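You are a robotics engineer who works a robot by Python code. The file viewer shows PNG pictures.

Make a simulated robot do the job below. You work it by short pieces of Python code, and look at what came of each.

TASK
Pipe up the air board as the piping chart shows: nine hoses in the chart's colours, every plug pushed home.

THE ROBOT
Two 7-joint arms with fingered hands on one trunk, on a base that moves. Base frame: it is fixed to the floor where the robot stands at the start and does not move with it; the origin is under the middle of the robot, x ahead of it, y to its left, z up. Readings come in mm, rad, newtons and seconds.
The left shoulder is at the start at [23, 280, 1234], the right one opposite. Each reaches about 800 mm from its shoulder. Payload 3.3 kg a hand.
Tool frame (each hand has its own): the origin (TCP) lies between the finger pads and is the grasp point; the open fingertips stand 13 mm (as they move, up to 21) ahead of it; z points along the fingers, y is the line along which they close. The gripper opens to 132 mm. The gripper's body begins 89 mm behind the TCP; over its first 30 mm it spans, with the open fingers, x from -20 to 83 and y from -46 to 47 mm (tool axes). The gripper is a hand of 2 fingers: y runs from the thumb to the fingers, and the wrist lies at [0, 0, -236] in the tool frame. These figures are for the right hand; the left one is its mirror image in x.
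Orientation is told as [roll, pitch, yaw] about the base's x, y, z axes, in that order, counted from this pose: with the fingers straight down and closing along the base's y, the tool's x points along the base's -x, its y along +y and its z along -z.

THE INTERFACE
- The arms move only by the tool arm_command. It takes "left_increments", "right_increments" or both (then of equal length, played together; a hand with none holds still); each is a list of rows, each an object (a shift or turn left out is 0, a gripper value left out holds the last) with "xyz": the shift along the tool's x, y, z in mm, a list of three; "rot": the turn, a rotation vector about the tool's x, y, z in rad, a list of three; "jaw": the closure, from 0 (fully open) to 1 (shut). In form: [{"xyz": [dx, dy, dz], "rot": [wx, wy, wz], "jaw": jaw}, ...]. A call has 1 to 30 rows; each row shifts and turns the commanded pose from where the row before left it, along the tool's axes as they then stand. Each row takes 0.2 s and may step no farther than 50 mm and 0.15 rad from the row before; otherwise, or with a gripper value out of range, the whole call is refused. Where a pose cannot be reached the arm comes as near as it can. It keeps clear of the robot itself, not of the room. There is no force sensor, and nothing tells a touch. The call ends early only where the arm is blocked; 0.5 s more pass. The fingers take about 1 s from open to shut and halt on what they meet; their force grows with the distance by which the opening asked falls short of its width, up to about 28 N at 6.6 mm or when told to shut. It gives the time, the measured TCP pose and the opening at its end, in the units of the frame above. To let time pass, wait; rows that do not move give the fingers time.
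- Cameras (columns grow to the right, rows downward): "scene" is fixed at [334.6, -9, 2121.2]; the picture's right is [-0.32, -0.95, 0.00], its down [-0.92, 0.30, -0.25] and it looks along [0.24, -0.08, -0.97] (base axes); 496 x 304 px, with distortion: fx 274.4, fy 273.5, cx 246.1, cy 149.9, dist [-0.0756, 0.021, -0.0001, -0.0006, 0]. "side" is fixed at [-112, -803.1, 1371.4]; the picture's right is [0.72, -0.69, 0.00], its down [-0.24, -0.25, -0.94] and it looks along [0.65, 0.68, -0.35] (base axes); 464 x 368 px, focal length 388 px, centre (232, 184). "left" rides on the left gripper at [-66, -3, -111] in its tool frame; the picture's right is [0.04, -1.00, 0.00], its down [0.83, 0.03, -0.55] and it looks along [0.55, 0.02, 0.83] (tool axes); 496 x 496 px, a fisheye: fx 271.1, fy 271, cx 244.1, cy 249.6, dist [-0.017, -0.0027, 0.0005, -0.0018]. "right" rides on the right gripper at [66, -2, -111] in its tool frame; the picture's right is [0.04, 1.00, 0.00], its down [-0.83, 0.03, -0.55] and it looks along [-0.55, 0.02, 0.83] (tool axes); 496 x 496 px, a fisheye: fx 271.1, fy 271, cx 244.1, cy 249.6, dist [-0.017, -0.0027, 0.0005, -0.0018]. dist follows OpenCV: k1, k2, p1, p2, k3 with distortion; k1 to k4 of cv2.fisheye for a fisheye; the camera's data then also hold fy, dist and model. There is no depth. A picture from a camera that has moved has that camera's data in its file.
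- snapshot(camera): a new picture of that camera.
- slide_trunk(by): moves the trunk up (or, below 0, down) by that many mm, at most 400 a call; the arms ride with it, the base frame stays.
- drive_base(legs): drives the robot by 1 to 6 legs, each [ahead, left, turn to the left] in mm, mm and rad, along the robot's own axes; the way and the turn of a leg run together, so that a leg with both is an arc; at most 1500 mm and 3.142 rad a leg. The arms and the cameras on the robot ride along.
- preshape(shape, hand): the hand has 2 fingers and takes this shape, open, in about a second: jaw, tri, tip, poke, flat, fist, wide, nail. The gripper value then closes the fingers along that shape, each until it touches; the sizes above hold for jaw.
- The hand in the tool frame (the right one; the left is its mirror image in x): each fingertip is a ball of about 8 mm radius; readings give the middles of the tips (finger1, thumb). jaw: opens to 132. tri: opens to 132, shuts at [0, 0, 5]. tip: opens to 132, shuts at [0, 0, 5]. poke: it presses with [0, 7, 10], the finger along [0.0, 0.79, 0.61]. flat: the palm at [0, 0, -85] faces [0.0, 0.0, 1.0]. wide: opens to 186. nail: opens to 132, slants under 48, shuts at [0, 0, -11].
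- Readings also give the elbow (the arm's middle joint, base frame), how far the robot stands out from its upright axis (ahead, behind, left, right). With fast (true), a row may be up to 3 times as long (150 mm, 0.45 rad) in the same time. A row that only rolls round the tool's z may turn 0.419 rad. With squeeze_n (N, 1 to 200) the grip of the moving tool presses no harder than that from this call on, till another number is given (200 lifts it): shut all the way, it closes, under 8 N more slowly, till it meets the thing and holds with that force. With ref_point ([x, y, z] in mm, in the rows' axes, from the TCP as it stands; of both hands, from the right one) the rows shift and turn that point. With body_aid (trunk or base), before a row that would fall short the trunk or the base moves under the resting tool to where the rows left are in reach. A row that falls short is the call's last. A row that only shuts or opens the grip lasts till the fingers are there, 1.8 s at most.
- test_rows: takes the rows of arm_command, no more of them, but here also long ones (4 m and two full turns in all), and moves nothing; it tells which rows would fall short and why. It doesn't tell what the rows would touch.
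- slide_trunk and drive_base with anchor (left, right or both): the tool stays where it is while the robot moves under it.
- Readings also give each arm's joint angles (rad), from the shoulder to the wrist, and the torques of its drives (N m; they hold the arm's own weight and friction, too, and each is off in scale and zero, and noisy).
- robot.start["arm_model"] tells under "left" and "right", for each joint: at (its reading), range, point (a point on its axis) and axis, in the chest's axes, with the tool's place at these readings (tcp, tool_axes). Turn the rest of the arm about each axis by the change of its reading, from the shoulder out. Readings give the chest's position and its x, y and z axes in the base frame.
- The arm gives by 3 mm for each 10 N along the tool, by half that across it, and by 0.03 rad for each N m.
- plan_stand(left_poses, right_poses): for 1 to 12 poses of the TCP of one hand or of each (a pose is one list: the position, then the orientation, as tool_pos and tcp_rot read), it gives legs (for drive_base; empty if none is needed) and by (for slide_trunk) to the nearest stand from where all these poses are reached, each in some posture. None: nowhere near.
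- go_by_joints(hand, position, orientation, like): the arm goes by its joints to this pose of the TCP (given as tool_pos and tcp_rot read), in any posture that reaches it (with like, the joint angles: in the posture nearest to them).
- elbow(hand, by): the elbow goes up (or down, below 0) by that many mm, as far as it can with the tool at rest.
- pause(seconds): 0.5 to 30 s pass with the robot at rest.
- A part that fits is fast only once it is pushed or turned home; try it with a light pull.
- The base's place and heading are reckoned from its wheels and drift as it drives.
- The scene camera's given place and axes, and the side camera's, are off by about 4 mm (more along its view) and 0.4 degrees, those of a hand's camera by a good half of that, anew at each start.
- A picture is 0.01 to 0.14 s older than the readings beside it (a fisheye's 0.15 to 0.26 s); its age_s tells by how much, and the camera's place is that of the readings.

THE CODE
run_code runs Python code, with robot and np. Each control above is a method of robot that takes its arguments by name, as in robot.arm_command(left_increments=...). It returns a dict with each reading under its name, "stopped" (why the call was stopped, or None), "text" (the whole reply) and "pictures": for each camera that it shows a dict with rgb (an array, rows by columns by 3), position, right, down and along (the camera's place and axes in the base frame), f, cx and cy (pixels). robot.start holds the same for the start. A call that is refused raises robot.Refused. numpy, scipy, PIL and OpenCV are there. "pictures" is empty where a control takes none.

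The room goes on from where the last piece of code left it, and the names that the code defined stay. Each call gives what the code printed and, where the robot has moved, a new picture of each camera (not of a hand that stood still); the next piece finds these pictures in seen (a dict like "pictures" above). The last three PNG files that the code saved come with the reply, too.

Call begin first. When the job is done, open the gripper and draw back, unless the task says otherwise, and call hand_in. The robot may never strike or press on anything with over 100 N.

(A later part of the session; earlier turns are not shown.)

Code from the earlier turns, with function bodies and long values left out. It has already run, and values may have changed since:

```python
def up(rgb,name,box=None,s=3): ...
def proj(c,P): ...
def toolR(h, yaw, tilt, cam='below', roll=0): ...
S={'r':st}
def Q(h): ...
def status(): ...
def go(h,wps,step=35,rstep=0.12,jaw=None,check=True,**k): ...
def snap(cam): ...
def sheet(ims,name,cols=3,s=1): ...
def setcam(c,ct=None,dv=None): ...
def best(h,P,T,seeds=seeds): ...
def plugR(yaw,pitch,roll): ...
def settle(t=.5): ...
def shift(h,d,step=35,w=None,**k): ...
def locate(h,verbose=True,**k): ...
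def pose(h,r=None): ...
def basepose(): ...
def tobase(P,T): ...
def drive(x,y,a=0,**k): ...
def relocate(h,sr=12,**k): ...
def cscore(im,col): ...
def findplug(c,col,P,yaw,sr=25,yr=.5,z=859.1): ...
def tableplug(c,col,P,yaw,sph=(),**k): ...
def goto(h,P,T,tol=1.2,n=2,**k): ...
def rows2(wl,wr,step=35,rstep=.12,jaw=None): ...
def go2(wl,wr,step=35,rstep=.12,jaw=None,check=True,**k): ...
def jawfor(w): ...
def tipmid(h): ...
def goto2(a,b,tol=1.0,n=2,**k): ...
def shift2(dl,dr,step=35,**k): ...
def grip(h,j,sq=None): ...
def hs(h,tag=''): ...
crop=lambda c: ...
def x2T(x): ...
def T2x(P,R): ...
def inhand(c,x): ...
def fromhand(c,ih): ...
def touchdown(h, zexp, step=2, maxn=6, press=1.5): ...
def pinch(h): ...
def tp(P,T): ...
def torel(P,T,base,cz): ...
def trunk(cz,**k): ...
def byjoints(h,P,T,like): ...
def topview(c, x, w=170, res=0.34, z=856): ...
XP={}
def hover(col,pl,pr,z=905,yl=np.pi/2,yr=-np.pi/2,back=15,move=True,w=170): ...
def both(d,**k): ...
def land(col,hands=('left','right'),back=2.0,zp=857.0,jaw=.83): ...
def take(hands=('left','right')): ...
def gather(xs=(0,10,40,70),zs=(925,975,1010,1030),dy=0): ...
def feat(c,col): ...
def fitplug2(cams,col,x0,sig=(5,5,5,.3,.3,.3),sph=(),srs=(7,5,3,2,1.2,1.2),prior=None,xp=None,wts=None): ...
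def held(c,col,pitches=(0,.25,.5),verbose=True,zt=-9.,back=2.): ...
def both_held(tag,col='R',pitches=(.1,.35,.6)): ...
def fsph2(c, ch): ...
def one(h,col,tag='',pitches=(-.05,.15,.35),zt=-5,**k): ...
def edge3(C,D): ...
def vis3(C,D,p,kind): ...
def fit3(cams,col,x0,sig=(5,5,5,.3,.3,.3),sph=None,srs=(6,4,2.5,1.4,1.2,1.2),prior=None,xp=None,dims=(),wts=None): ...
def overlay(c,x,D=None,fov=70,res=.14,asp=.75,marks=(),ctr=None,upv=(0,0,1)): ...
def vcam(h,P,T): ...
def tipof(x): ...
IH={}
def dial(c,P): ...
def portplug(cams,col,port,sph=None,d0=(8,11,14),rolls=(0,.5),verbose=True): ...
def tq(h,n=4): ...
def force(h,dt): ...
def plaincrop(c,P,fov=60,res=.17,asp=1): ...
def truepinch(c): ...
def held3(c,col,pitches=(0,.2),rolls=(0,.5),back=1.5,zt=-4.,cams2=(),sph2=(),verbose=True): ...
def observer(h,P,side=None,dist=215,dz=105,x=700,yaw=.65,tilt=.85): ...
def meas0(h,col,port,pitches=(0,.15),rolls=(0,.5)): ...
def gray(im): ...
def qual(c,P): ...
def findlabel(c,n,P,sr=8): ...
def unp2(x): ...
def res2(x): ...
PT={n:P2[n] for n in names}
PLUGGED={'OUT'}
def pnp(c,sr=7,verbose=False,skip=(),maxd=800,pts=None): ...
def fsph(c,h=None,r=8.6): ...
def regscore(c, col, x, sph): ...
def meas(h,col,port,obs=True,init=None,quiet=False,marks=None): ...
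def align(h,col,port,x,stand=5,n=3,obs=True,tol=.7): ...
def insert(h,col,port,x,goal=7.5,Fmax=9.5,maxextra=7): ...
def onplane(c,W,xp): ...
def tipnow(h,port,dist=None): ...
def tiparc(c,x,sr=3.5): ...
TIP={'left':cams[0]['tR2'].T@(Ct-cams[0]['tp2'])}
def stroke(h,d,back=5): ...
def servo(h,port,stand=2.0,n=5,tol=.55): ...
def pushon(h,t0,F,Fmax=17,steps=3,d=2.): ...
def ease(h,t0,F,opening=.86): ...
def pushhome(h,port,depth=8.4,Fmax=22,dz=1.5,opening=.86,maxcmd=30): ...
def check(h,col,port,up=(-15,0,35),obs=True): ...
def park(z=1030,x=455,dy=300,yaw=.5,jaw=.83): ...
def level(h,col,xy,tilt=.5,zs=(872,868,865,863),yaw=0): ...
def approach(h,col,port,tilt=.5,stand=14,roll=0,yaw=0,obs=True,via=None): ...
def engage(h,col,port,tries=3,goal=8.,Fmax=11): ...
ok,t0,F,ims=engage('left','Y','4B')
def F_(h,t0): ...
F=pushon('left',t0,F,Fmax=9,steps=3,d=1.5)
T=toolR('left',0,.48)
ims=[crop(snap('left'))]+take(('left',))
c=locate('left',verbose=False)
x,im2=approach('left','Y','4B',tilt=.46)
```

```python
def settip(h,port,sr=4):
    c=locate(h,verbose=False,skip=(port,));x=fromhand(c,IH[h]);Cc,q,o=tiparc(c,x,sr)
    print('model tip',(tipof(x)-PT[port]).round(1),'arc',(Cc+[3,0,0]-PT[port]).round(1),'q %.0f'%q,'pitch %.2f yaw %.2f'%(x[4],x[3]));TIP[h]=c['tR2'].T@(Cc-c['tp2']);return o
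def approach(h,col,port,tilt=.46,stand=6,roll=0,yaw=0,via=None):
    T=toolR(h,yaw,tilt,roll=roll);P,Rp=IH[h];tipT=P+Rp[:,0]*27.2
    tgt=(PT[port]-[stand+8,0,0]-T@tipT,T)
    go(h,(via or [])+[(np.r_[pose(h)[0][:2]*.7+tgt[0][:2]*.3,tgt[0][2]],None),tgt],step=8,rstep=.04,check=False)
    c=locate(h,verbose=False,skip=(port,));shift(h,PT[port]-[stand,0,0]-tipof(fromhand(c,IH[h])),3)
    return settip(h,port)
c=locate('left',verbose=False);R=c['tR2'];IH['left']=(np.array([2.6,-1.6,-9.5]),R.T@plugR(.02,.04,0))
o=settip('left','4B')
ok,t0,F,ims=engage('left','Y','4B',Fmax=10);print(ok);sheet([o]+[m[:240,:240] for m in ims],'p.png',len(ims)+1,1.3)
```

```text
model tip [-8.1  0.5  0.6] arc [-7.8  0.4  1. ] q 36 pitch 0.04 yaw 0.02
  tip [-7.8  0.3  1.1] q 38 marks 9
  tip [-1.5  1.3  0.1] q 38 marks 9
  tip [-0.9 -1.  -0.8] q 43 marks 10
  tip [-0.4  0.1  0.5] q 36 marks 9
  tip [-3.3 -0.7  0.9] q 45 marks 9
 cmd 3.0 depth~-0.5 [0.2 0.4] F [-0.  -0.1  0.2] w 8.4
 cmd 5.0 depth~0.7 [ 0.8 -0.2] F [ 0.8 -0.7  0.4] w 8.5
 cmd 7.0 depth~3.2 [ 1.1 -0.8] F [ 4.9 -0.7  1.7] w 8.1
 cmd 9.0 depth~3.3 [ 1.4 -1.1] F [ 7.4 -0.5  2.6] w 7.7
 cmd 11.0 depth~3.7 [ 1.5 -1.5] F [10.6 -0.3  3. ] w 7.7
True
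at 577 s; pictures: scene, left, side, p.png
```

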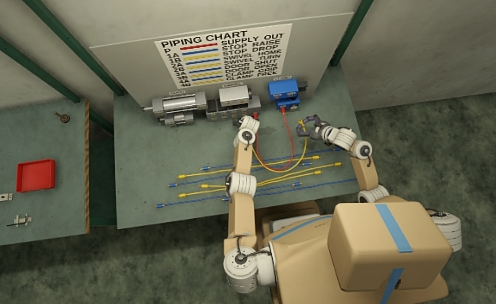

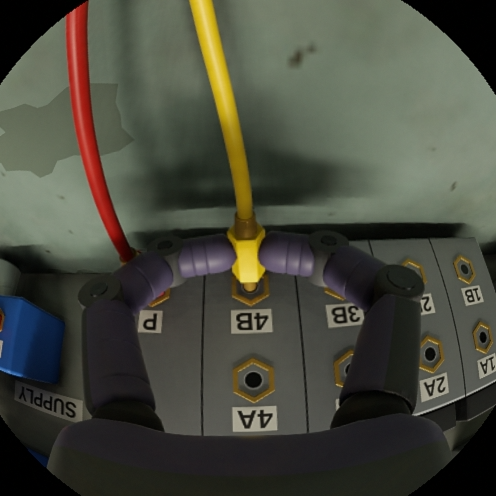

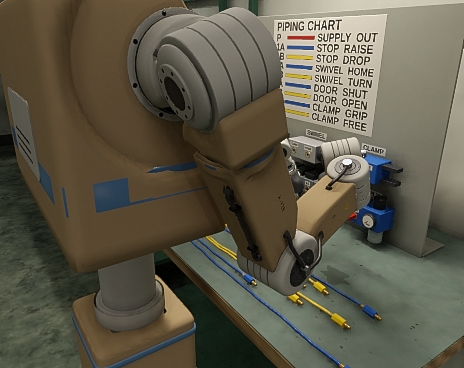

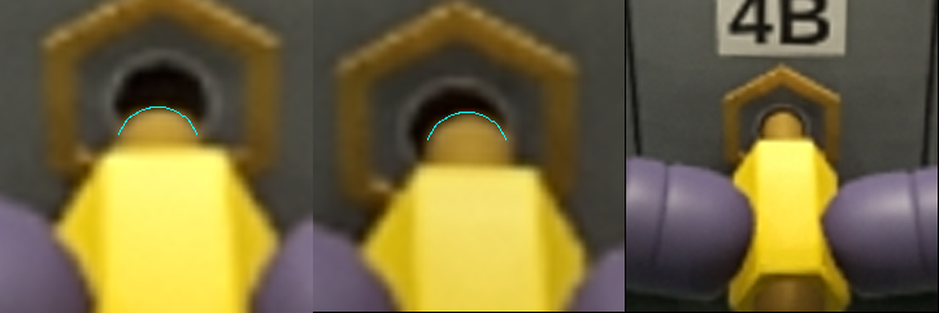

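```python
def pinned(h,col,port,dep,obs=True,pitches=(-.05,.08,.2),sd=1.0):
    o='left' if h=='right' else 'right';c=locate(h,verbose=False,skip=(port,));cams=[c];sph=[fsph(c)]
    if obs: co=locate(o,verbose=False,skip=(port,));cams.append(co);sph.append(fsph(c)+fsph(co))
    rl=fromhand(c,IH[h])[5];res=[]
    def pri(x):
        t=tipof(x);ax=plugR(*x[3:6])[:,0];m=t-ax*max(2.,dep*.5);return np.r_[(m-PT[port])[1:]/.15,(t[0]-PT[port][0]-dep)/sd]
    for pt in pitches:
        for yw in(-.06,.06):
            x0=np.r_[PT[port]+[dep,0,0]-plugR(yw,pt,0)[:,0]*27.2,yw,pt,rl]
            x,inf=fit3(cams,col,x0,sig=(5,5,5,.2,.3,.2),sph=sph,prior=pri,srs=(5,2.5,1.4,1.2));res.append((inf['good'],x))
    res.sort(key=lambda a:-a[0]);g,x=res[0];IH[h]=inhand(c,x)
    print('pinned depth %.1f'%(tipof(x)[0]-PT[port][0]),'centre',(x[:3]-PT[port]).round(1),'yaw %.2f pitch %.2f roll %.2f'%tuple(x[3:6]),'good %.0f'%g,'alt',[(round(a[0]),round(float(a[1][4]),2)) for a in res[1:4]],'inhand',IH[h][0].round(1))
    return x,[overlay(k,x,fov=64,res=.16,asp=.85,marks=[PT[port]],ctr=x[:3]+[4,0,0]) for k in cams]
x,ims=pinned('left','Y','4B',3.);sheet(ims,'p.png',2,1.3)
```

```text
pinned depth 2.9 centre [-23.6  -0.5  -5.8] yaw 0.02 pitch 0.22 roll 0.04 good 60 alt [(50, 0.23), (39, 0.14), (32, 0.13)] inhand [ 2.9 -1.3 -8.4]
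at 578 s; pictures: scene, side, p.png
```

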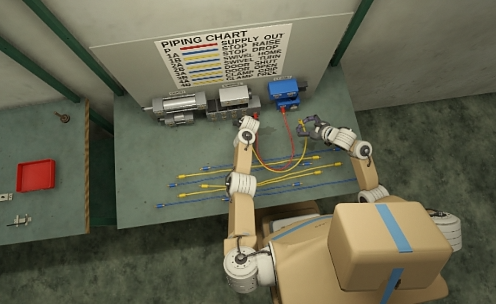

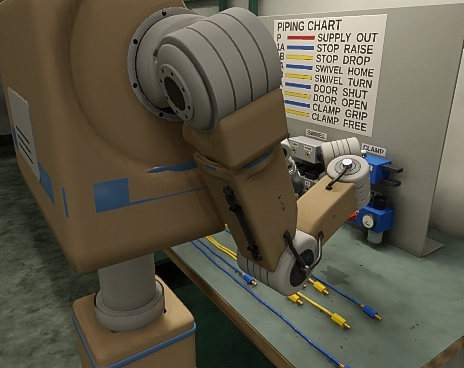

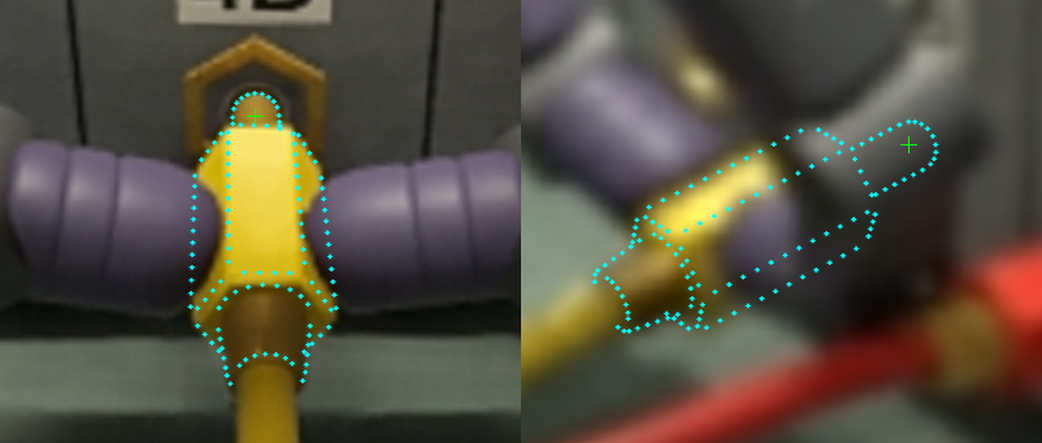

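```python
c=locate('left',verbose=False,skip=('4B',));print(c['tp2'],c['dv'])
shift('left',[-1.5,0.4,5],1);settle();print(F_('left',t0).round(1))
x,ims=pinned('left','Y','4B',3.5,sd=1.5);sheet(ims,'p.png',2,1.3)
c=locate('left',verbose=False,skip=('4B',));print(c['tp2'],c['dv'])
```

```text
[800.607 -19.353 877.333] [-2.102 -0.303  1.133  0.     0.     0.004]
[ 5.  -0.2  6.2]
pinned depth 3.6 centre [-23.4  -0.4  -3.3] yaw 0.01 pitch 0.12 roll 0.05 good 60 alt [(58, 0.12), (55, 0.13), (55, 0.12)] inhand [ 2.9 -1.3 -7.9]
[800.453 -19.259 880.149] [-1.666 -0.105  1.149  0.002 -0.     0.004]
at 582 s; pictures: scene, side, p.png
```

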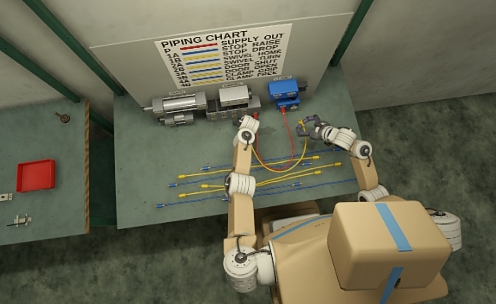

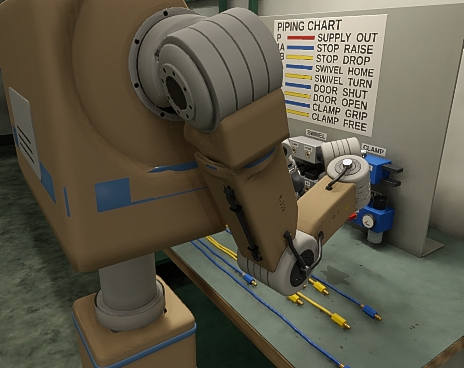

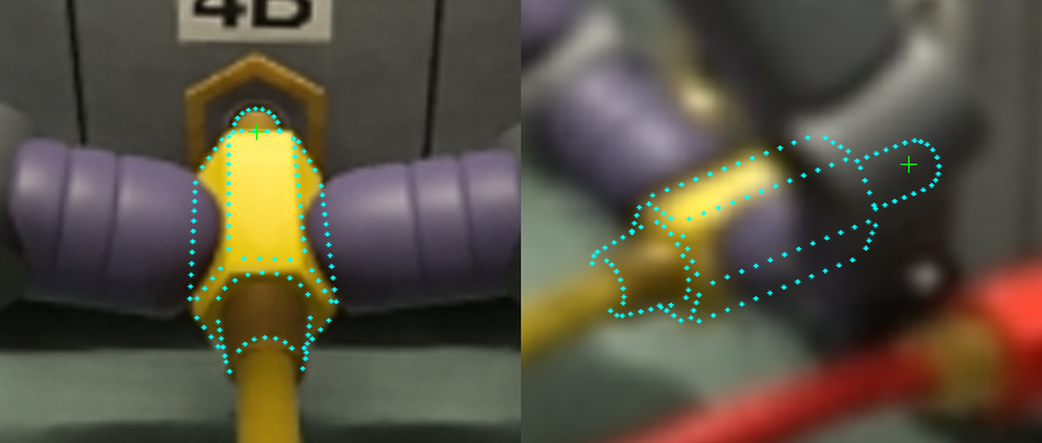

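```python
shift('left',[0,0.2,2.5],1);settle();print(F_('left',t0).round(1))
x,ims=pinned('left','Y','4B',4,sd=1.5)
for i in range(2):
    shift('left',[2,0,0],1);settle();print(F_('left',t0).round(1))
    x,im2=pinned('left','Y','4B',tipof(x)[0]-PT['4B'][0]+1,sd=2);ims+=im2
sheet([ims[i] for i in(0,2,4,1,3,5)],'p.png',3)
```

```text
[4.4 1.1 7. ]
pinned depth 3.8 centre [-23.3  -0.   -0.8] yaw 0.00 pitch 0.08 roll 0.00 good 62 alt [(56, 0.02), (56, 0.02), (42, -0.02)] inhand [ 2.2 -1.2 -7.8]
[3.6 0.2 7.4]
pinned depth 5.2 centre [-21.9  -0.1  -0.4] yaw 0.00 pitch 0.08 roll -0.05 good 66 alt [(57, 0.02), (57, 0.03), (51, 0.0)] inhand [ 2.1 -1.2 -8. ]
[8.8 1.7 7.1]
pinned depth 5.8 centre [-21.3   0.1  -0.6] yaw -0.00 pitch 0.08 roll -0.06 good 58 alt [(50, 0.02), (45, 0.0), (41, -0.02)] inhand [ 1.8 -1.2 -8.3]
at 589 s; pictures: scene, left, side, p.png
```

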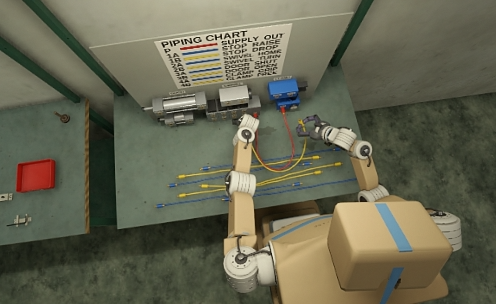

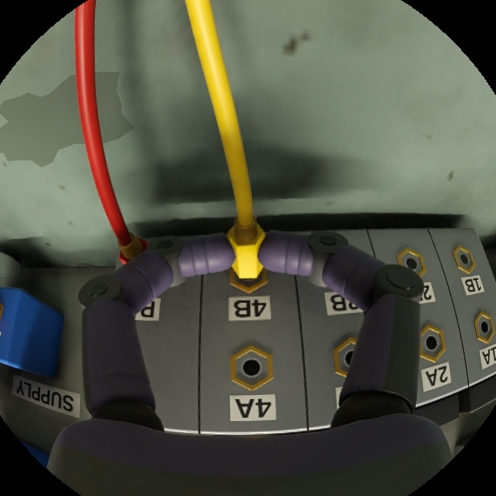

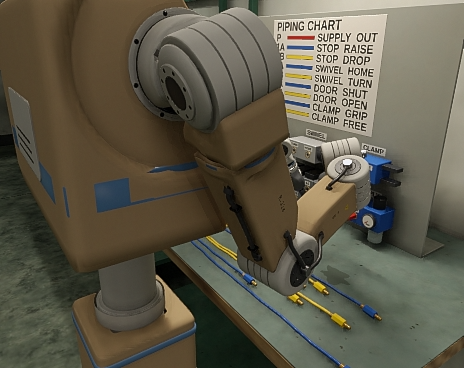

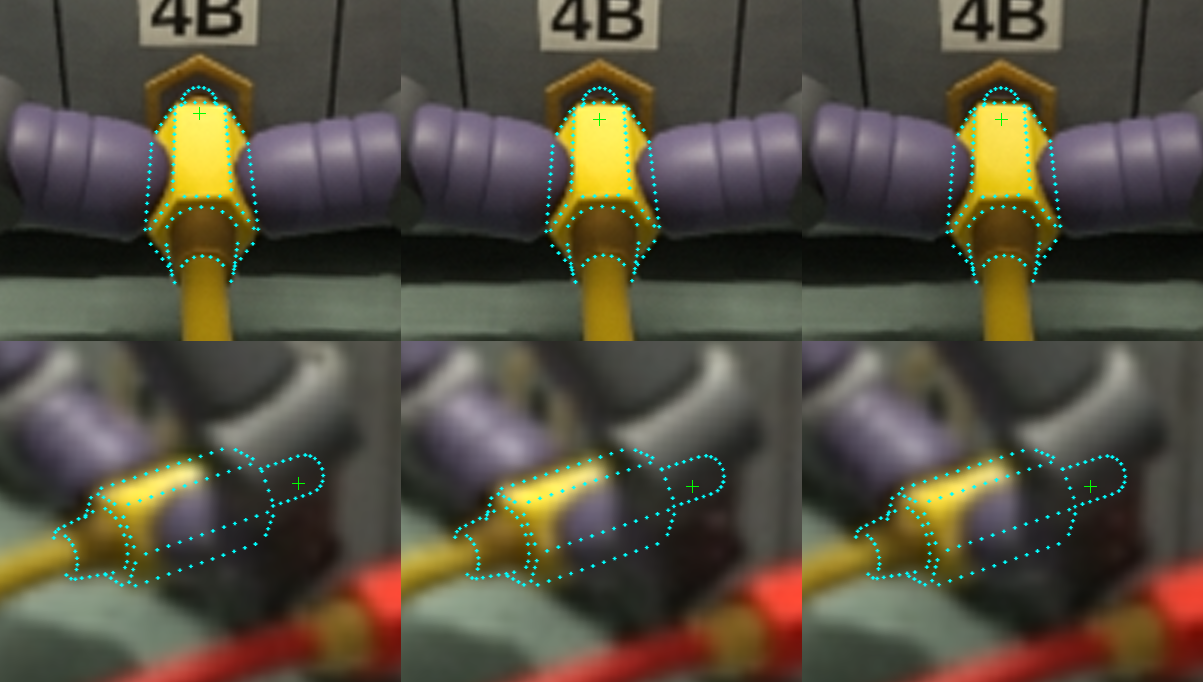

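```python
for i in range(2):
    shift('left',[2,0,-.7],1);settle();F=F_('left',t0);print(F.round(1),pinch('left').round(1),S['r']['left_gripper_width'])
    if F[0]>13: break
x,im2=pinned('left','Y','4B',7.5,sd=2)
shift('left',[-F[0]/2.8,0,-.5],2);settle();print(F_('left',t0).round(1))
grip('left',.875);PLUGGED.add('4B');shift('left',[-12,0,0],4)
c=locate('left',verbose=False);co=locate('right',verbose=False)
x=portplug([c,co],'Y','4B',sph=[fsph(c),fsph(c)+fsph(co)],d0=(5,8,11),rolls=(0,.5))
sheet(im2+[overlay(k,x,fov=64,res=.16,asp=.85,marks=[PT['4B']]) for k in(c,co)],'p.png',4)
```

```text
[13.4  1.2  5.9] [801.7 -17.2 892.6] 6.6
pinned depth 7.0 centre [-20.2   0.1  -0.9] yaw -0.01 pitch 0.04 roll -0.02 good 58 alt [(57, 0.04), (45, -0.1), (34, 0.08)] inhand [ 2.1 -1.  -8.1]
[-2.   1.2  5.8]
4B depth 6.6 [-20.6   0.3   0.2] [-0.01  0.02  0.01] good 57 [74, 28] alt [(55, np.float64(6.5)), (46, np.float64(-0.8)), (40, np.float64(3.8))]
at 595 s; pictures: scene, left, side, p.png
```

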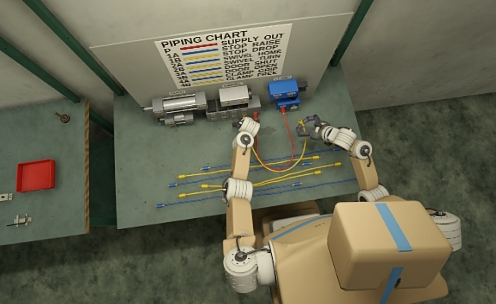

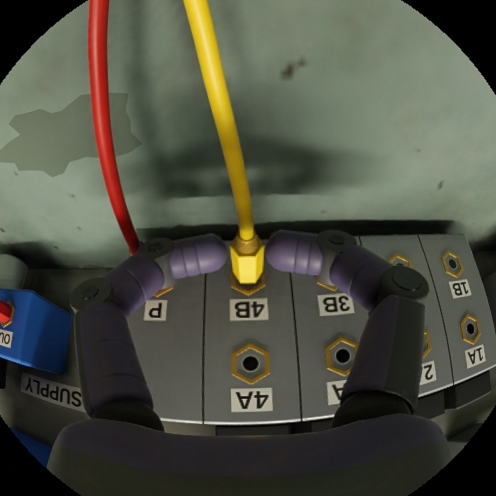

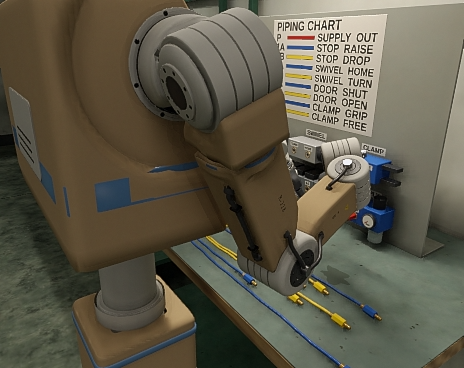

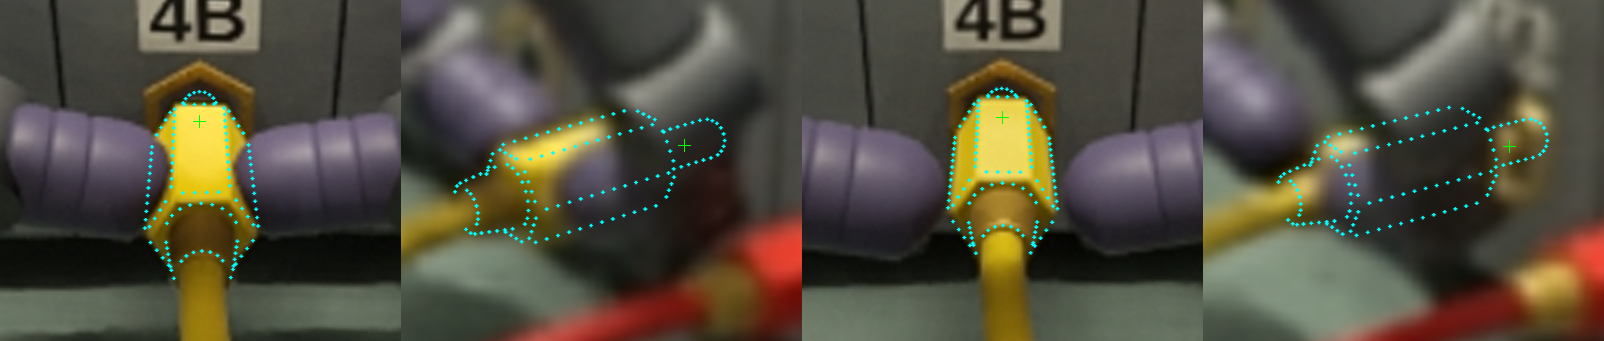

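```python
def ease(h,t0,F,opening=.875):
    shift(h,[-np.clip(F[0]/2.8,0,9),0,0],3);settle();F=F_(h,t0);print(' eased F',F.round(1))
    for i in range(3):
        r=grip(h,opening)
        if not r['stopped']: break
def pushhome(h,port,depth=8.4,Fmax=21,dz=0.5,opening=.86,maxcmd=30,behind=5.5):
    c=locate(h,verbose=False,skip=(port,));rear=PT[port][0]+depth-40.2
    for i in range(3):
        d=np.array([rear-behind,PT[port][1],PT[port][2]+dz])-truepinch(c)
        if i and np.hypot(d[1],d[2])<1 and abs(d[0])<1.5: break
        if d[0]<-8: shift(h,[d[0]*.6,0,0],5);d[0]*=.4
        shift(h,d,4);c=locate(h,verbose=False,skip=(port,))
    t0=np.array(S['r'][h+'_joint torques']);ims=[plaincrop(c,PT[port]-[15,0,0],res=.2)]
    print('at',(truepinch(c)-PT[port]).round(1),'marks',c['nob'])
    grip(h,1,200);cmd=0;F=np.zeros(3);p=truepinch(c)-PT[port]
    while cmd<maxcmd:
        d=4 if cmd==0 else (2.5 if F[0]<Fmax-6 else 1.5);lat=np.clip(-(p[1:]-[0,dz])*.5,-.7,.7)*(np.abs(p[1:]-[0,dz])>.7)
        r=shift(h,[d,*lat],1.5);cmd+=d;c=locate(h,verbose=False,skip=(port,));F=F_(h,t0);p=truepinch(c)-PT[port]
        print(' cmd',cmd,p.round(1),'F',F.round(1),'w',S['r'][h+'_gripper_width'])
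        if (F[0]>Fmax and (p[0]>-33.5 or F[0]>Fmax+6)) or p[0]>-23 or r['stopped']: break
    ims.append(plaincrop(c,PT[port]-[15,0,0],res=.2))
    ease(h,t0,F*.85,opening);shift(h,[-8,0,0],3)
    c=locate(h,verbose=False,skip=(port,));ims.append(plaincrop(c,PT[port]-[15,0,0],res=.2))
    return ims
ims=pushhome('left','4B',7.)
ims+=check('left','Y','4B',up=(-20,0,45));sheet(ims,'p.png',5)
```

```text
at [-39.5  -0.6  -0.2] marks 9
 cmd 4 [-38.8   2.3  -1.3] F [12.3  1.8  1.6] w 0.0
 cmd 6.5 [-38.    2.   -1.8] F [17.9  1.9  3.3] w 0.0
 cmd 8.0 [-36.4   1.1  -0.2] F [14.5  1.9  3.4] w 0.0
 cmd 10.5 [-32.7   0.4  -0.2] F [14.2  1.1  3.7] w 0.0
 cmd 13.0 [-32.6   0.4  -0.4] F [21.5  1.8  4.8] w 0.0
 eased F [3.8 2.6 3.7]
4B depth 13.0 [-14.2   0.6   0.6] [-0.04  0.01 -0.06] good 119 [89, 91] alt [(104, np.float64(12.2)), (99, np.float64(13.6)), (57, np.float64(9.9))]
at 613 s; pictures: scene, left, side, p.png
```

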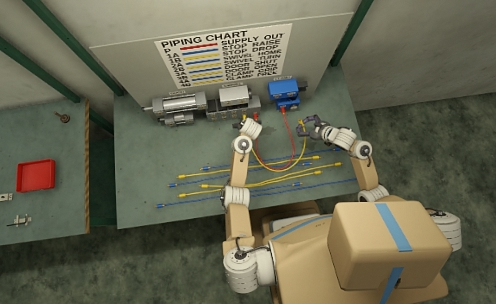

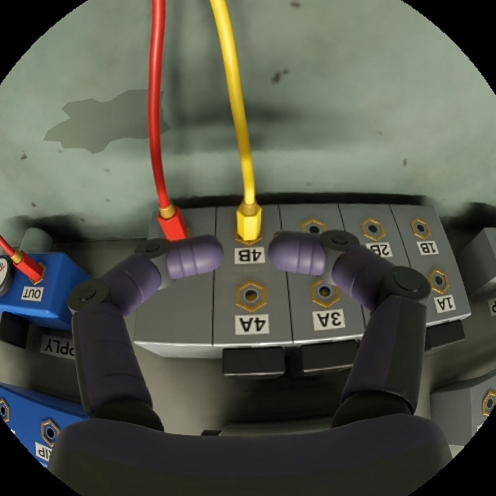

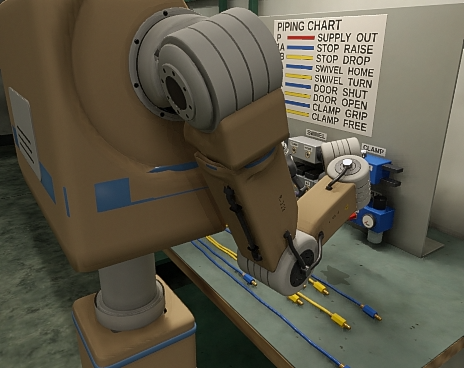

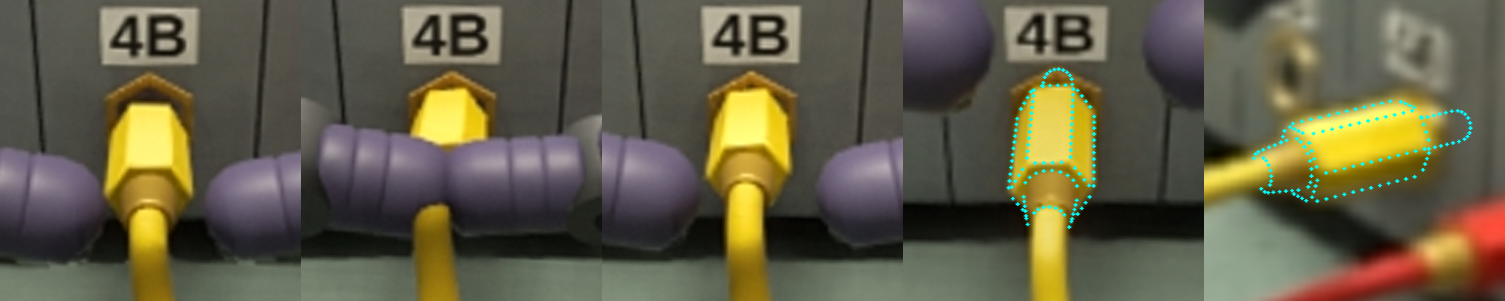

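```python
go('left',[tp((735,0,990),toolR('left',0,.55)),tp((680,40,1040),toolR('left',0,.6))],step=25)
go('right',[tp((720,-270,1010),toolR('right',0.1,.6))],step=25)
drive(200,-40,anchor='right');settle()
go('right',[tp((760,-290,960),toolR('right',0,.55))],step=20)
c=relocate('right');x=held3(c,'Y',(.3,.5,.7),zt=-3.5);status()
sheet([overlay(c,x,fov=60,res=.14)],'p.png',1)
```

```text
pnp ['LP'] dp [-0.88  2.1   0.24] dr [0.3 0.  0.5] rms 0.00
right pinch [ 762.1 -288.1  961.2] plug [ 762.14 -286.11  959.19   -0.      0.54    0.31] inhand [ 0.4 -0.2 -8.6] good 44 alt [(41, 0.54), (39, 0.63), (34, 0.76)] w 6.5
t 623.4 base [202.453 -44.366   0.003] chest [ 203.523  -46.412 1341.1  ] out [576.0, 312.0, 337.0, 345.0]
left [ 691.1  196.6 1029. ] z [ 0.564 -0.    -0.826] y [-0.003 -1.    -0.002] w 19.2 q [ 0.34 -0.1   0.09  1.96 -0.6  -1.7  -1.09] el [ 340.  206. 1079.]
right [ 767.9 -288.   951.8] z [ 0.524  0.003 -0.852] y [-0.002  1.     0.003] w 6.5 q [ 0.5   0.06 -0.14  1.42 -0.23 -1.34 -1.2 ] el [ 380. -339. 1103.]
at 623 s; pictures: scene, right, left, side, p.png
```

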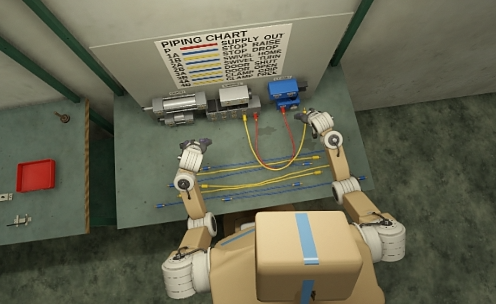

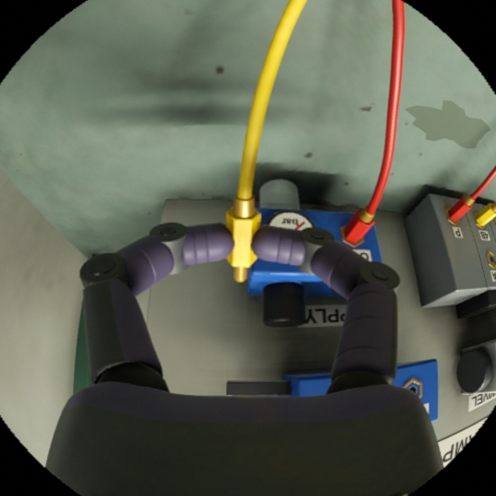

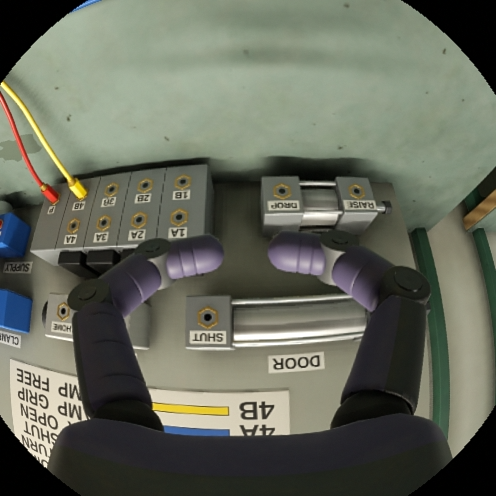

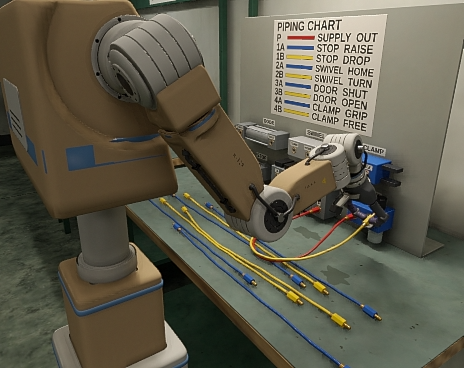

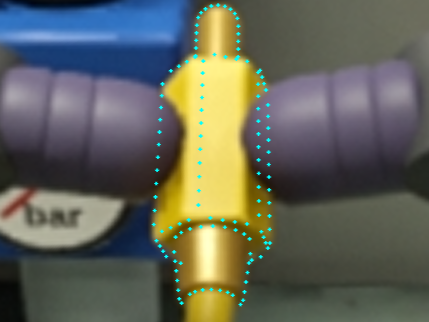

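```python
ims=level('right','Y',(772,-298),tilt=.45,zs=(870,866,863,861))[-1:]
for P in ((772,-280,950),(772,-240,1010),(775,-220,1050)):
    go('right',[tp(P,toolR('right',0,.45))],step=10);c=locate('right',verbose=False);x=held3(c,'Y',(0,.2,.4),rolls=(0,.4),zt=-7);ims.append(overlay(c,x,fov=50,res=.15,asp=1))
sheet(ims,'p.png',4);status()
```

```text
right pinch [ 773.5 -298.7  871.5] plug [ 776.57 -298.79  867.4    -0.01    0.46    0.07] inhand [-0.9 -0.1 -6. ] good 61 alt [(59, 0.46), (28, 0.21), (26, 0.21)] w 6.5
right pinch [ 771.8 -298.7  867.5] plug [ 775.14 -298.99  862.81   -0.02    0.36    0.05] inhand [-1.  -0.3 -5.3] good 51 alt [(50, 0.36), (48, 0.36), (48, 0.36)] w 6.5
right pinch [ 773.4 -297.1  865.5] plug [ 778.09 -297.49  860.66   -0.      0.31    1.06] inhand [-2.1 -0.3 -4.6] good 47 alt [(45, 0.3), (34, 0.14), (21, 0.09)] w 6.5
right pinch [ 773.7 -298.7  863.7] plug [ 777.89 -298.94  859.52   -0.      0.23    1.08] inhand [-2.  -0.2 -5.4] good 49 alt [(41, 0.24), (34, 0.1), (23, 0.1)] w 7.0
right pinch [ 768.2 -280.3  944.9] plug [ 771.09 -279.42  940.03   -0.01    0.37    0.07] inhand [-1.5 -0.3 -5.1] good 57 alt [(56, 0.37), (56, 0.37), (54, 0.37)] w 6.2
right pinch [ 772.6 -239.9 1008.7] plug [ 773.97 -237.69 1005.29   -0.01    0.35    0.05] inhand [-0.9 -0.3 -6.7] good 50 alt [(42, 0.34), (42, 0.34), (41, 0.34)] w 6.2
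right pinch [ 774.5 -220.9 1049.9] plug [ 774.76 -219.67 1045.47   -0.      0.38    0.04] inhand [-0.8 -0.1 -6.3] good 55 alt [(55, 0.38), (53, 0.37), (53, 0.38)] w 5.9
t 640.3 base [202.453 -44.366   0.003] chest [ 204.167  -44.878 1340.3  ] out [587.0, 312.0, 337.0, 336.0]
left [ 690.3  199.1 1027.3] z [ 0.563 -0.001 -0.826] y [-0.002 -1.    -0.001] w 19.2 q [ 0.34 -0.1   0.09  1.96 -0.6  -1.7  -1.09] el [ 338.  206. 1075.]
right [ 779.3 -220.9 1040. ] z [ 0.437  0.001 -0.9  ] y [0.001 1.    0.002] w 5.9 q [ 0.74 -0.08 -0.19  1.36 -0.26 -1.66 -1.1 ] el [ 429. -295. 1148.]
at 640 s; pictures: scene, right, side, p.png
```

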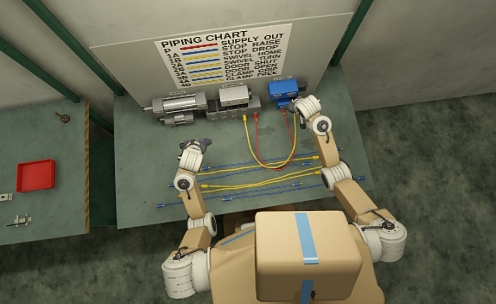

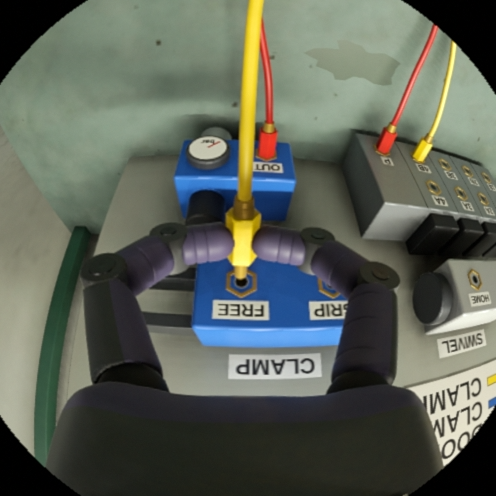

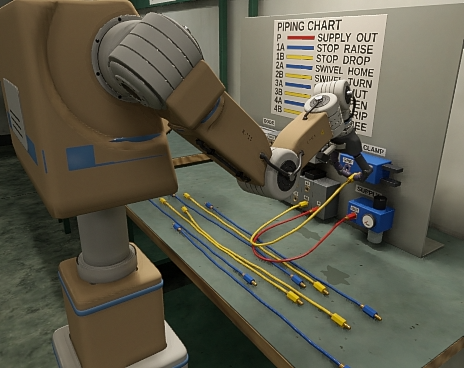

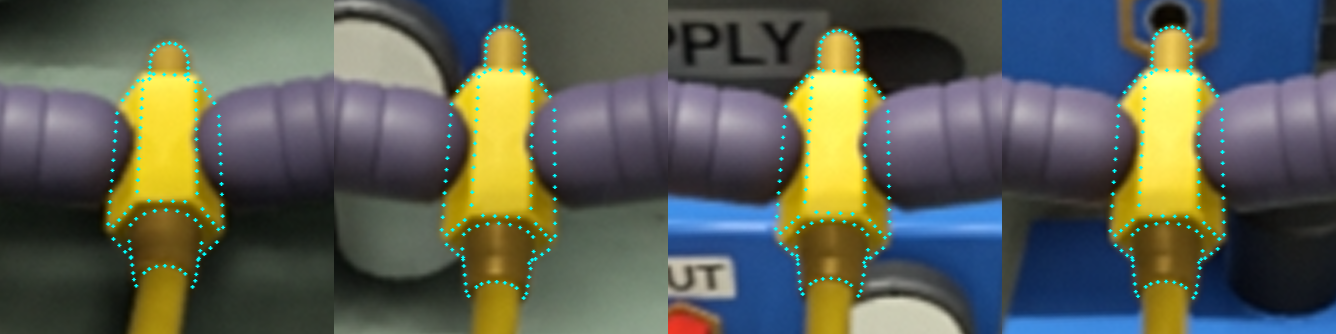

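```python
for bx in (203,220,235):
  for cz in (1300,1340,1380,1420):
    row=[]
    for t in (.05,.12,.2):
        P,T=tp((806,-219,1051),toolR('right',0,t));Pr,Tr=torel(P,T,(bx,30,0),cz)
        a=best('right',Pr,Tr,seeds=[Q('right')]);row.append('%5.2f %s'%(a[0],None if a[1] is None else a[1].round(1)))
    print(bx,cz,row)
print(S['r']['stands out'])
```

```text
203 1300 ['-1.00 None', ' 0.35 [ 1.3 -0.   0.   0.5 -0.4 -1.7 -1.2]', ' 0.28 [ 1.1 -0.   0.1  0.8 -0.4 -1.7 -1.2]']
203 1340 ['-1.00 None', ' 0.38 [ 1.2 -0.  -0.   0.4 -0.2 -1.6 -1.3]', ' 0.39 [ 1.1 -0.   0.   0.7 -0.4 -1.6 -1.1]']
203 1380 ['-1.00 None', ' 0.17 [ 1.3 -0.1 -0.   0.2 -0.  -1.4 -1.5]', ' 0.41 [ 1.1  0.  -0.   0.6 -0.4 -1.5 -1.2]']
203 1420 ['-1.00 None', '-1.00 None', ' 0.40 [ 1.1 -0.  -0.1  0.5 -0.3 -1.3 -1.3]']
220 1300 [' 0.27 [ 1.3 -0.   0.1  0.5 -0.4 -1.7 -1.2]', ' 0.20 [ 1.1 -0.   0.1  0.8 -0.4 -1.8 -1.2]', ' 0.18 [ 1.  -0.1  0.1  1.  -0.3 -1.8 -1.3]']
220 1340 [' 0.37 [ 1.2 -0.   0.   0.4 -0.3 -1.6 -1.3]', ' 0.30 [ 1.1 -0.   0.1  0.7 -0.4 -1.7 -1.2]', ' 0.28 [ 1.  -0.   0.1  0.9 -0.4 -1.7 -1.2]']
220 1380 [' 0.27 [ 1.2 -0.  -0.   0.3 -0.  -1.5 -1.5]', ' 0.40 [ 1.1 -0.  -0.   0.6 -0.4 -1.6 -1.2]', ' 0.39 [ 0.9 -0.   0.   0.8 -0.4 -1.6 -1.1]']
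220 1420 ['-1.00 None', ' 0.39 [ 1.1 -0.  -0.1  0.5 -0.3 -1.4 -1.3]', ' 0.42 [ 0.9  0.  -0.1  0.7 -0.4 -1.5 -1.1]']
235 1300 [' 0.12 [ 1.1 -0.   0.1  0.8 -0.4 -1.9 -1.2]', ' 0.10 [ 1.  -0.1  0.1  0.9 -0.3 -1.9 -1.3]', ' 0.11 [ 1.  -0.1  0.   1.1 -0.2 -1.9 -1.3]']
235 1340 [' 0.23 [ 1.1 -0.   0.1  0.7 -0.4 -1.8 -1.2]', ' 0.20 [ 1.  -0.   0.1  0.9 -0.4 -1.8 -1.2]', ' 0.21 [ 0.9 -0.   0.1  1.1 -0.3 -1.8 -1.3]']
235 1380 [' 0.37 [ 1.1 -0.   0.   0.6 -0.4 -1.6 -1.2]', ' 0.33 [ 1.  -0.   0.   0.8 -0.4 -1.7 -1.2]', ' 0.32 [ 0.9 -0.   0.   1.  -0.4 -1.7 -1.2]']
235 1420 [' 0.39 [ 1.1 -0.  -0.   0.5 -0.3 -1.5 -1.3]', ' 0.40 [ 1.   0.  -0.   0.7 -0.4 -1.5 -1.1]', ' 0.40 [ 0.8  0.  -0.   0.9 -0.4 -1.5 -1.1]']
[587.0, 312.0, 337.0, 336.0]
at 640 s; pictures: none, as the robot has not moved
```

```python
shift('right',[-12,0,0],6)
drive(224,20,anchor='right');settle()
go('right',[tp((772,-219,1049),toolR('right',0,.10))],step=10,rstep=.05)
w=tp((715,-40,1000),toolR('left',-.85,.8));print(proj(vcam('left',*w),PT['FREE']-[30,0,0]))
go('left',[tp((700,120,1020),toolR('left',-.4,.7)),w],step=25)
c=relocate('right');co=locate('left');x=held3(c,'Y',(0,.1),rolls=(0,),zt=-7);status()
def joint(h,col,port,x=None,show=True):
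    o='left' if h=='right' else 'right';c=locate(h,verbose=False,skip=(port,));co=locate(o,verbose=False,skip=(port,));so=fsph(c)+fsph(co)
    x=fromhand(c,IH[h]);x,inf=fit3([c],col,x,sig=(3,3,3,.1,.1,.2),sph=[fsph(c)],srs=(3,1.4,1.2));v=x[:3]-c['position'];v/=np.linalg.norm(v)
    ds=np.arange(-8,8.01,.25);sc_=np.array([regscore(co,col,np.r_[x[:3]+v*d,x[3:]],so) for d in ds]);sc_=np.convolve(np.pad(sc_,2,'edge'),np.ones(5)/5,'valid');d=ds[sc_.argmax()]
    x=np.r_[x[:3]+v*d,x[3:]];IH[h]=inhand(c,x)
    print(h,'tip-port',(tipof(x)-PT[port]).round(1),'yaw %.2f pitch %.2f roll %.2f'%tuple(x[3:6]),'inhand',IH[h][0].round(1),'depth',d,'score %.0f'%sc_.max(),'marks',c['nob'],co['nob'])
    return x,[overlay(k,x,fov=76,res=.16,asp=.85,marks=[PT[port]],ctr=x[:3]+[8,0,0]) for k in(c,co)]
x,ims=joint('right','Y','FREE');sheet(ims,'p.png',2,1.2)
```

```text
[197.621 324.586]
pnp ['GRIP', 'LFREE', 'FREE', 'LP', 'L4A'] dp [-2.11  4.05 -0.45] dr [-2.1 -0.7 -0.3] rms 0.06
pnp ['TURN', 'LGRIP', 'GRIP', 'LFREE', 'LOUT', 'LP', 'L4A', '4A', 'L4B', 'L3A', '3A', 'L2B', '2B', 'L3B', '3B'] dp [ 0.31 -1.74  0.65] dr [-2.6 -3.5 12.3] rms 0.09
right pinch [ 770.8 -215.4 1048. ] plug [ 772.84 -215.52 1041.67   -0.01    0.05    0.  ] inhand [-1.5 -0.1 -4.9] good 54 alt [(52, 0.04)] w 5.9
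t 649.7 base [216.115  22.843   0.004] chest [ 223.22    20.535 1342.   ] out [579.0, 301.0, 339.0, 337.0]
left [717.2 -42.5 991.7] z [ 0.469 -0.538 -0.7  ] y [-0.751 -0.66   0.004] w 19.2 q [ 0.54 -0.15 -0.48  1.36 -0.68 -1.   -1.14] el [ 404.  244. 1110.]
right [ 771.9 -215.4 1037.1] z [ 0.104  0.002 -0.995] y [-0.004  1.     0.002] w 5.9 q [ 0.93 -0.08  0.04  1.06 -0.27 -1.9  -1.28] el [ 489. -240. 1192.]
right tip-port [-25.7   2.8  -1.2] yaw -0.01 pitch 0.05 roll 0.00 inhand [ 1.  -0.2 -9. ] depth -4.75 score 42 marks 4 15
at 651 s; pictures: scene, right, left, side, p.png
```

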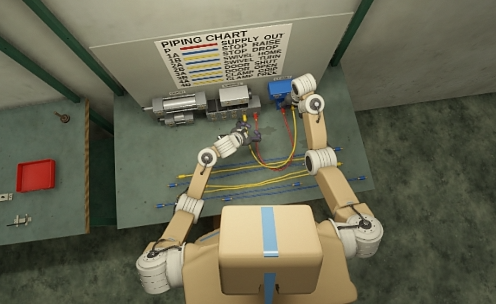

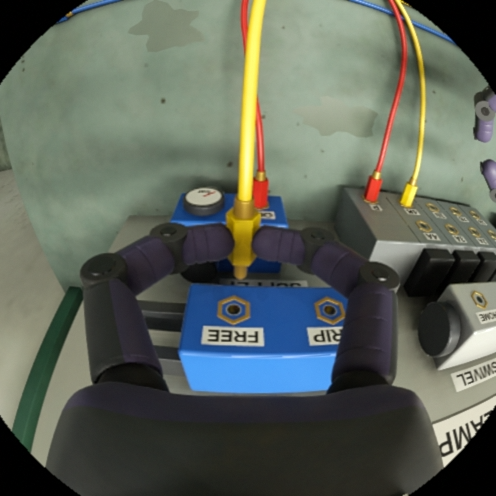

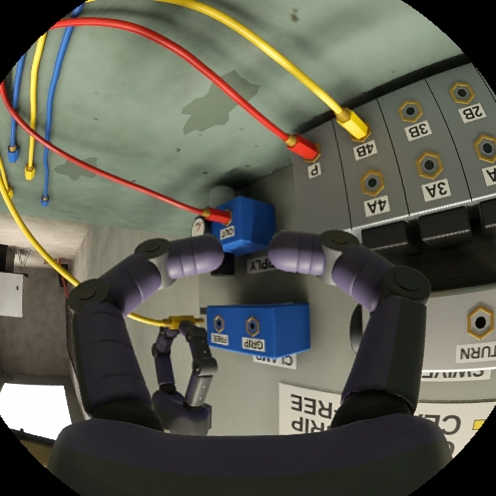

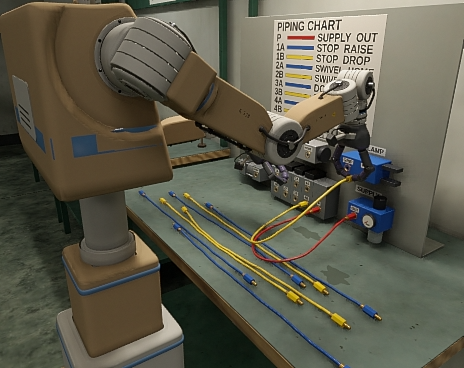

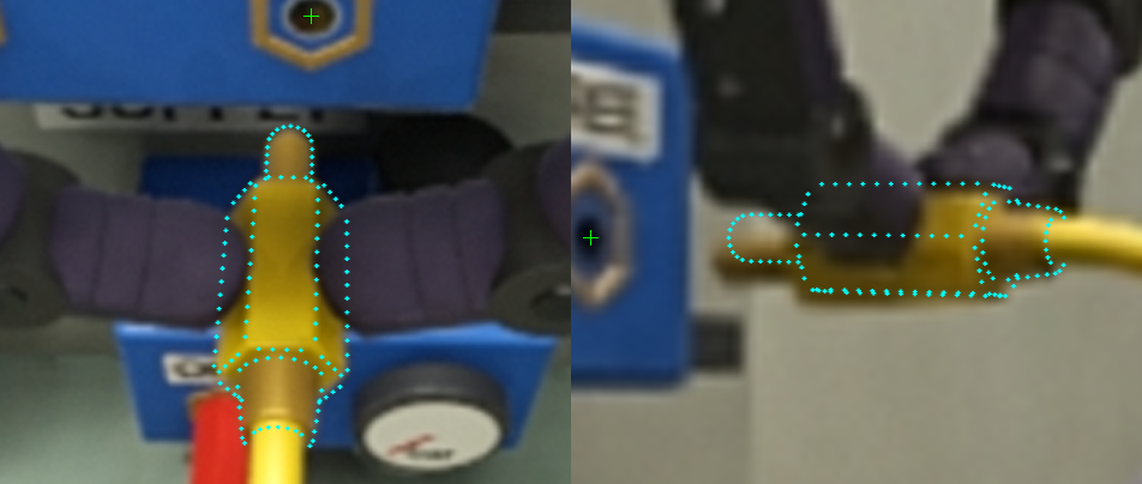

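```python
def joint(h,col,port,ds=(-2.5,0,2.5),quiet=False):
    o='left' if h=='right' else 'right';c=locate(h,verbose=False,skip=(port,));co=locate(o,verbose=False,skip=(port,));so=fsph(c)+fsph(co)
    x0=fromhand(c,IH[h]);v=x0[:3]-c['position'];v/=np.linalg.norm(v);res=[]
    for d in ds:
        for dp in(0,-.05):
            x,inf=fit3([c,co],col,x0+np.r_[v*d,0,dp,0],sig=(4,4,4,.1,.12,.2),sph=[fsph(c),so],srs=(4,2.5,1.4,1.2),wts=[1,1.6]);res.append((inf['good'],x,inf))
    res.sort(key=lambda a:-a[0]);g,x,inf=res[0];IH[h]=inhand(c,x);t=tipof(x)
    print(h,'tip-port',(t-PT[port]).round(1),'yaw %.2f pitch %.2f roll %.2f'%tuple(x[3:6]),'inhand',IH[h][0].round(1),'good %.0f'%g,inf['n'],'alt',[(round(a[0]),(tipof(a[1])-t).round(1).tolist()) for a in res[1:3]],'marks',c['nob'],co['nob'])
    return x,[overlay(k,x,fov=76,res=.16,asp=.7,marks=[PT[port]],ctr=x[:3]+[8,0,0]) for k in(c,co)]
x,ims=joint('right','Y','FREE')
shift('right',PT['FREE']-[7,0,0]-tipof(x),5)
x,im2=joint('right','Y','FREE',ds=(-1,1));sheet(ims+im2,'p.png',2,1.2)
```

```text
right tip-port [-24.6   2.8  -3.8] yaw -0.01 pitch 0.00 roll -0.04 inhand [ 0.  -0.2 -7.5] good 129 [83, 74] alt [(128, [0.0, 0.0, 0.0]), (126, [0.1, 0.0, 0.0])] marks 4 15
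right tip-port [-7.1  0.9  0.2] yaw -0.01 pitch -0.01 roll -0.01 inhand [-0.5 -0.1 -6.9] good 137 [88, 79] alt [(136, [-0.0, 0.0, -0.1]), (135, [0.1, 0.0, -0.0])] marks 1 14
at 655 s; pictures: scene, right, side, p.png
```

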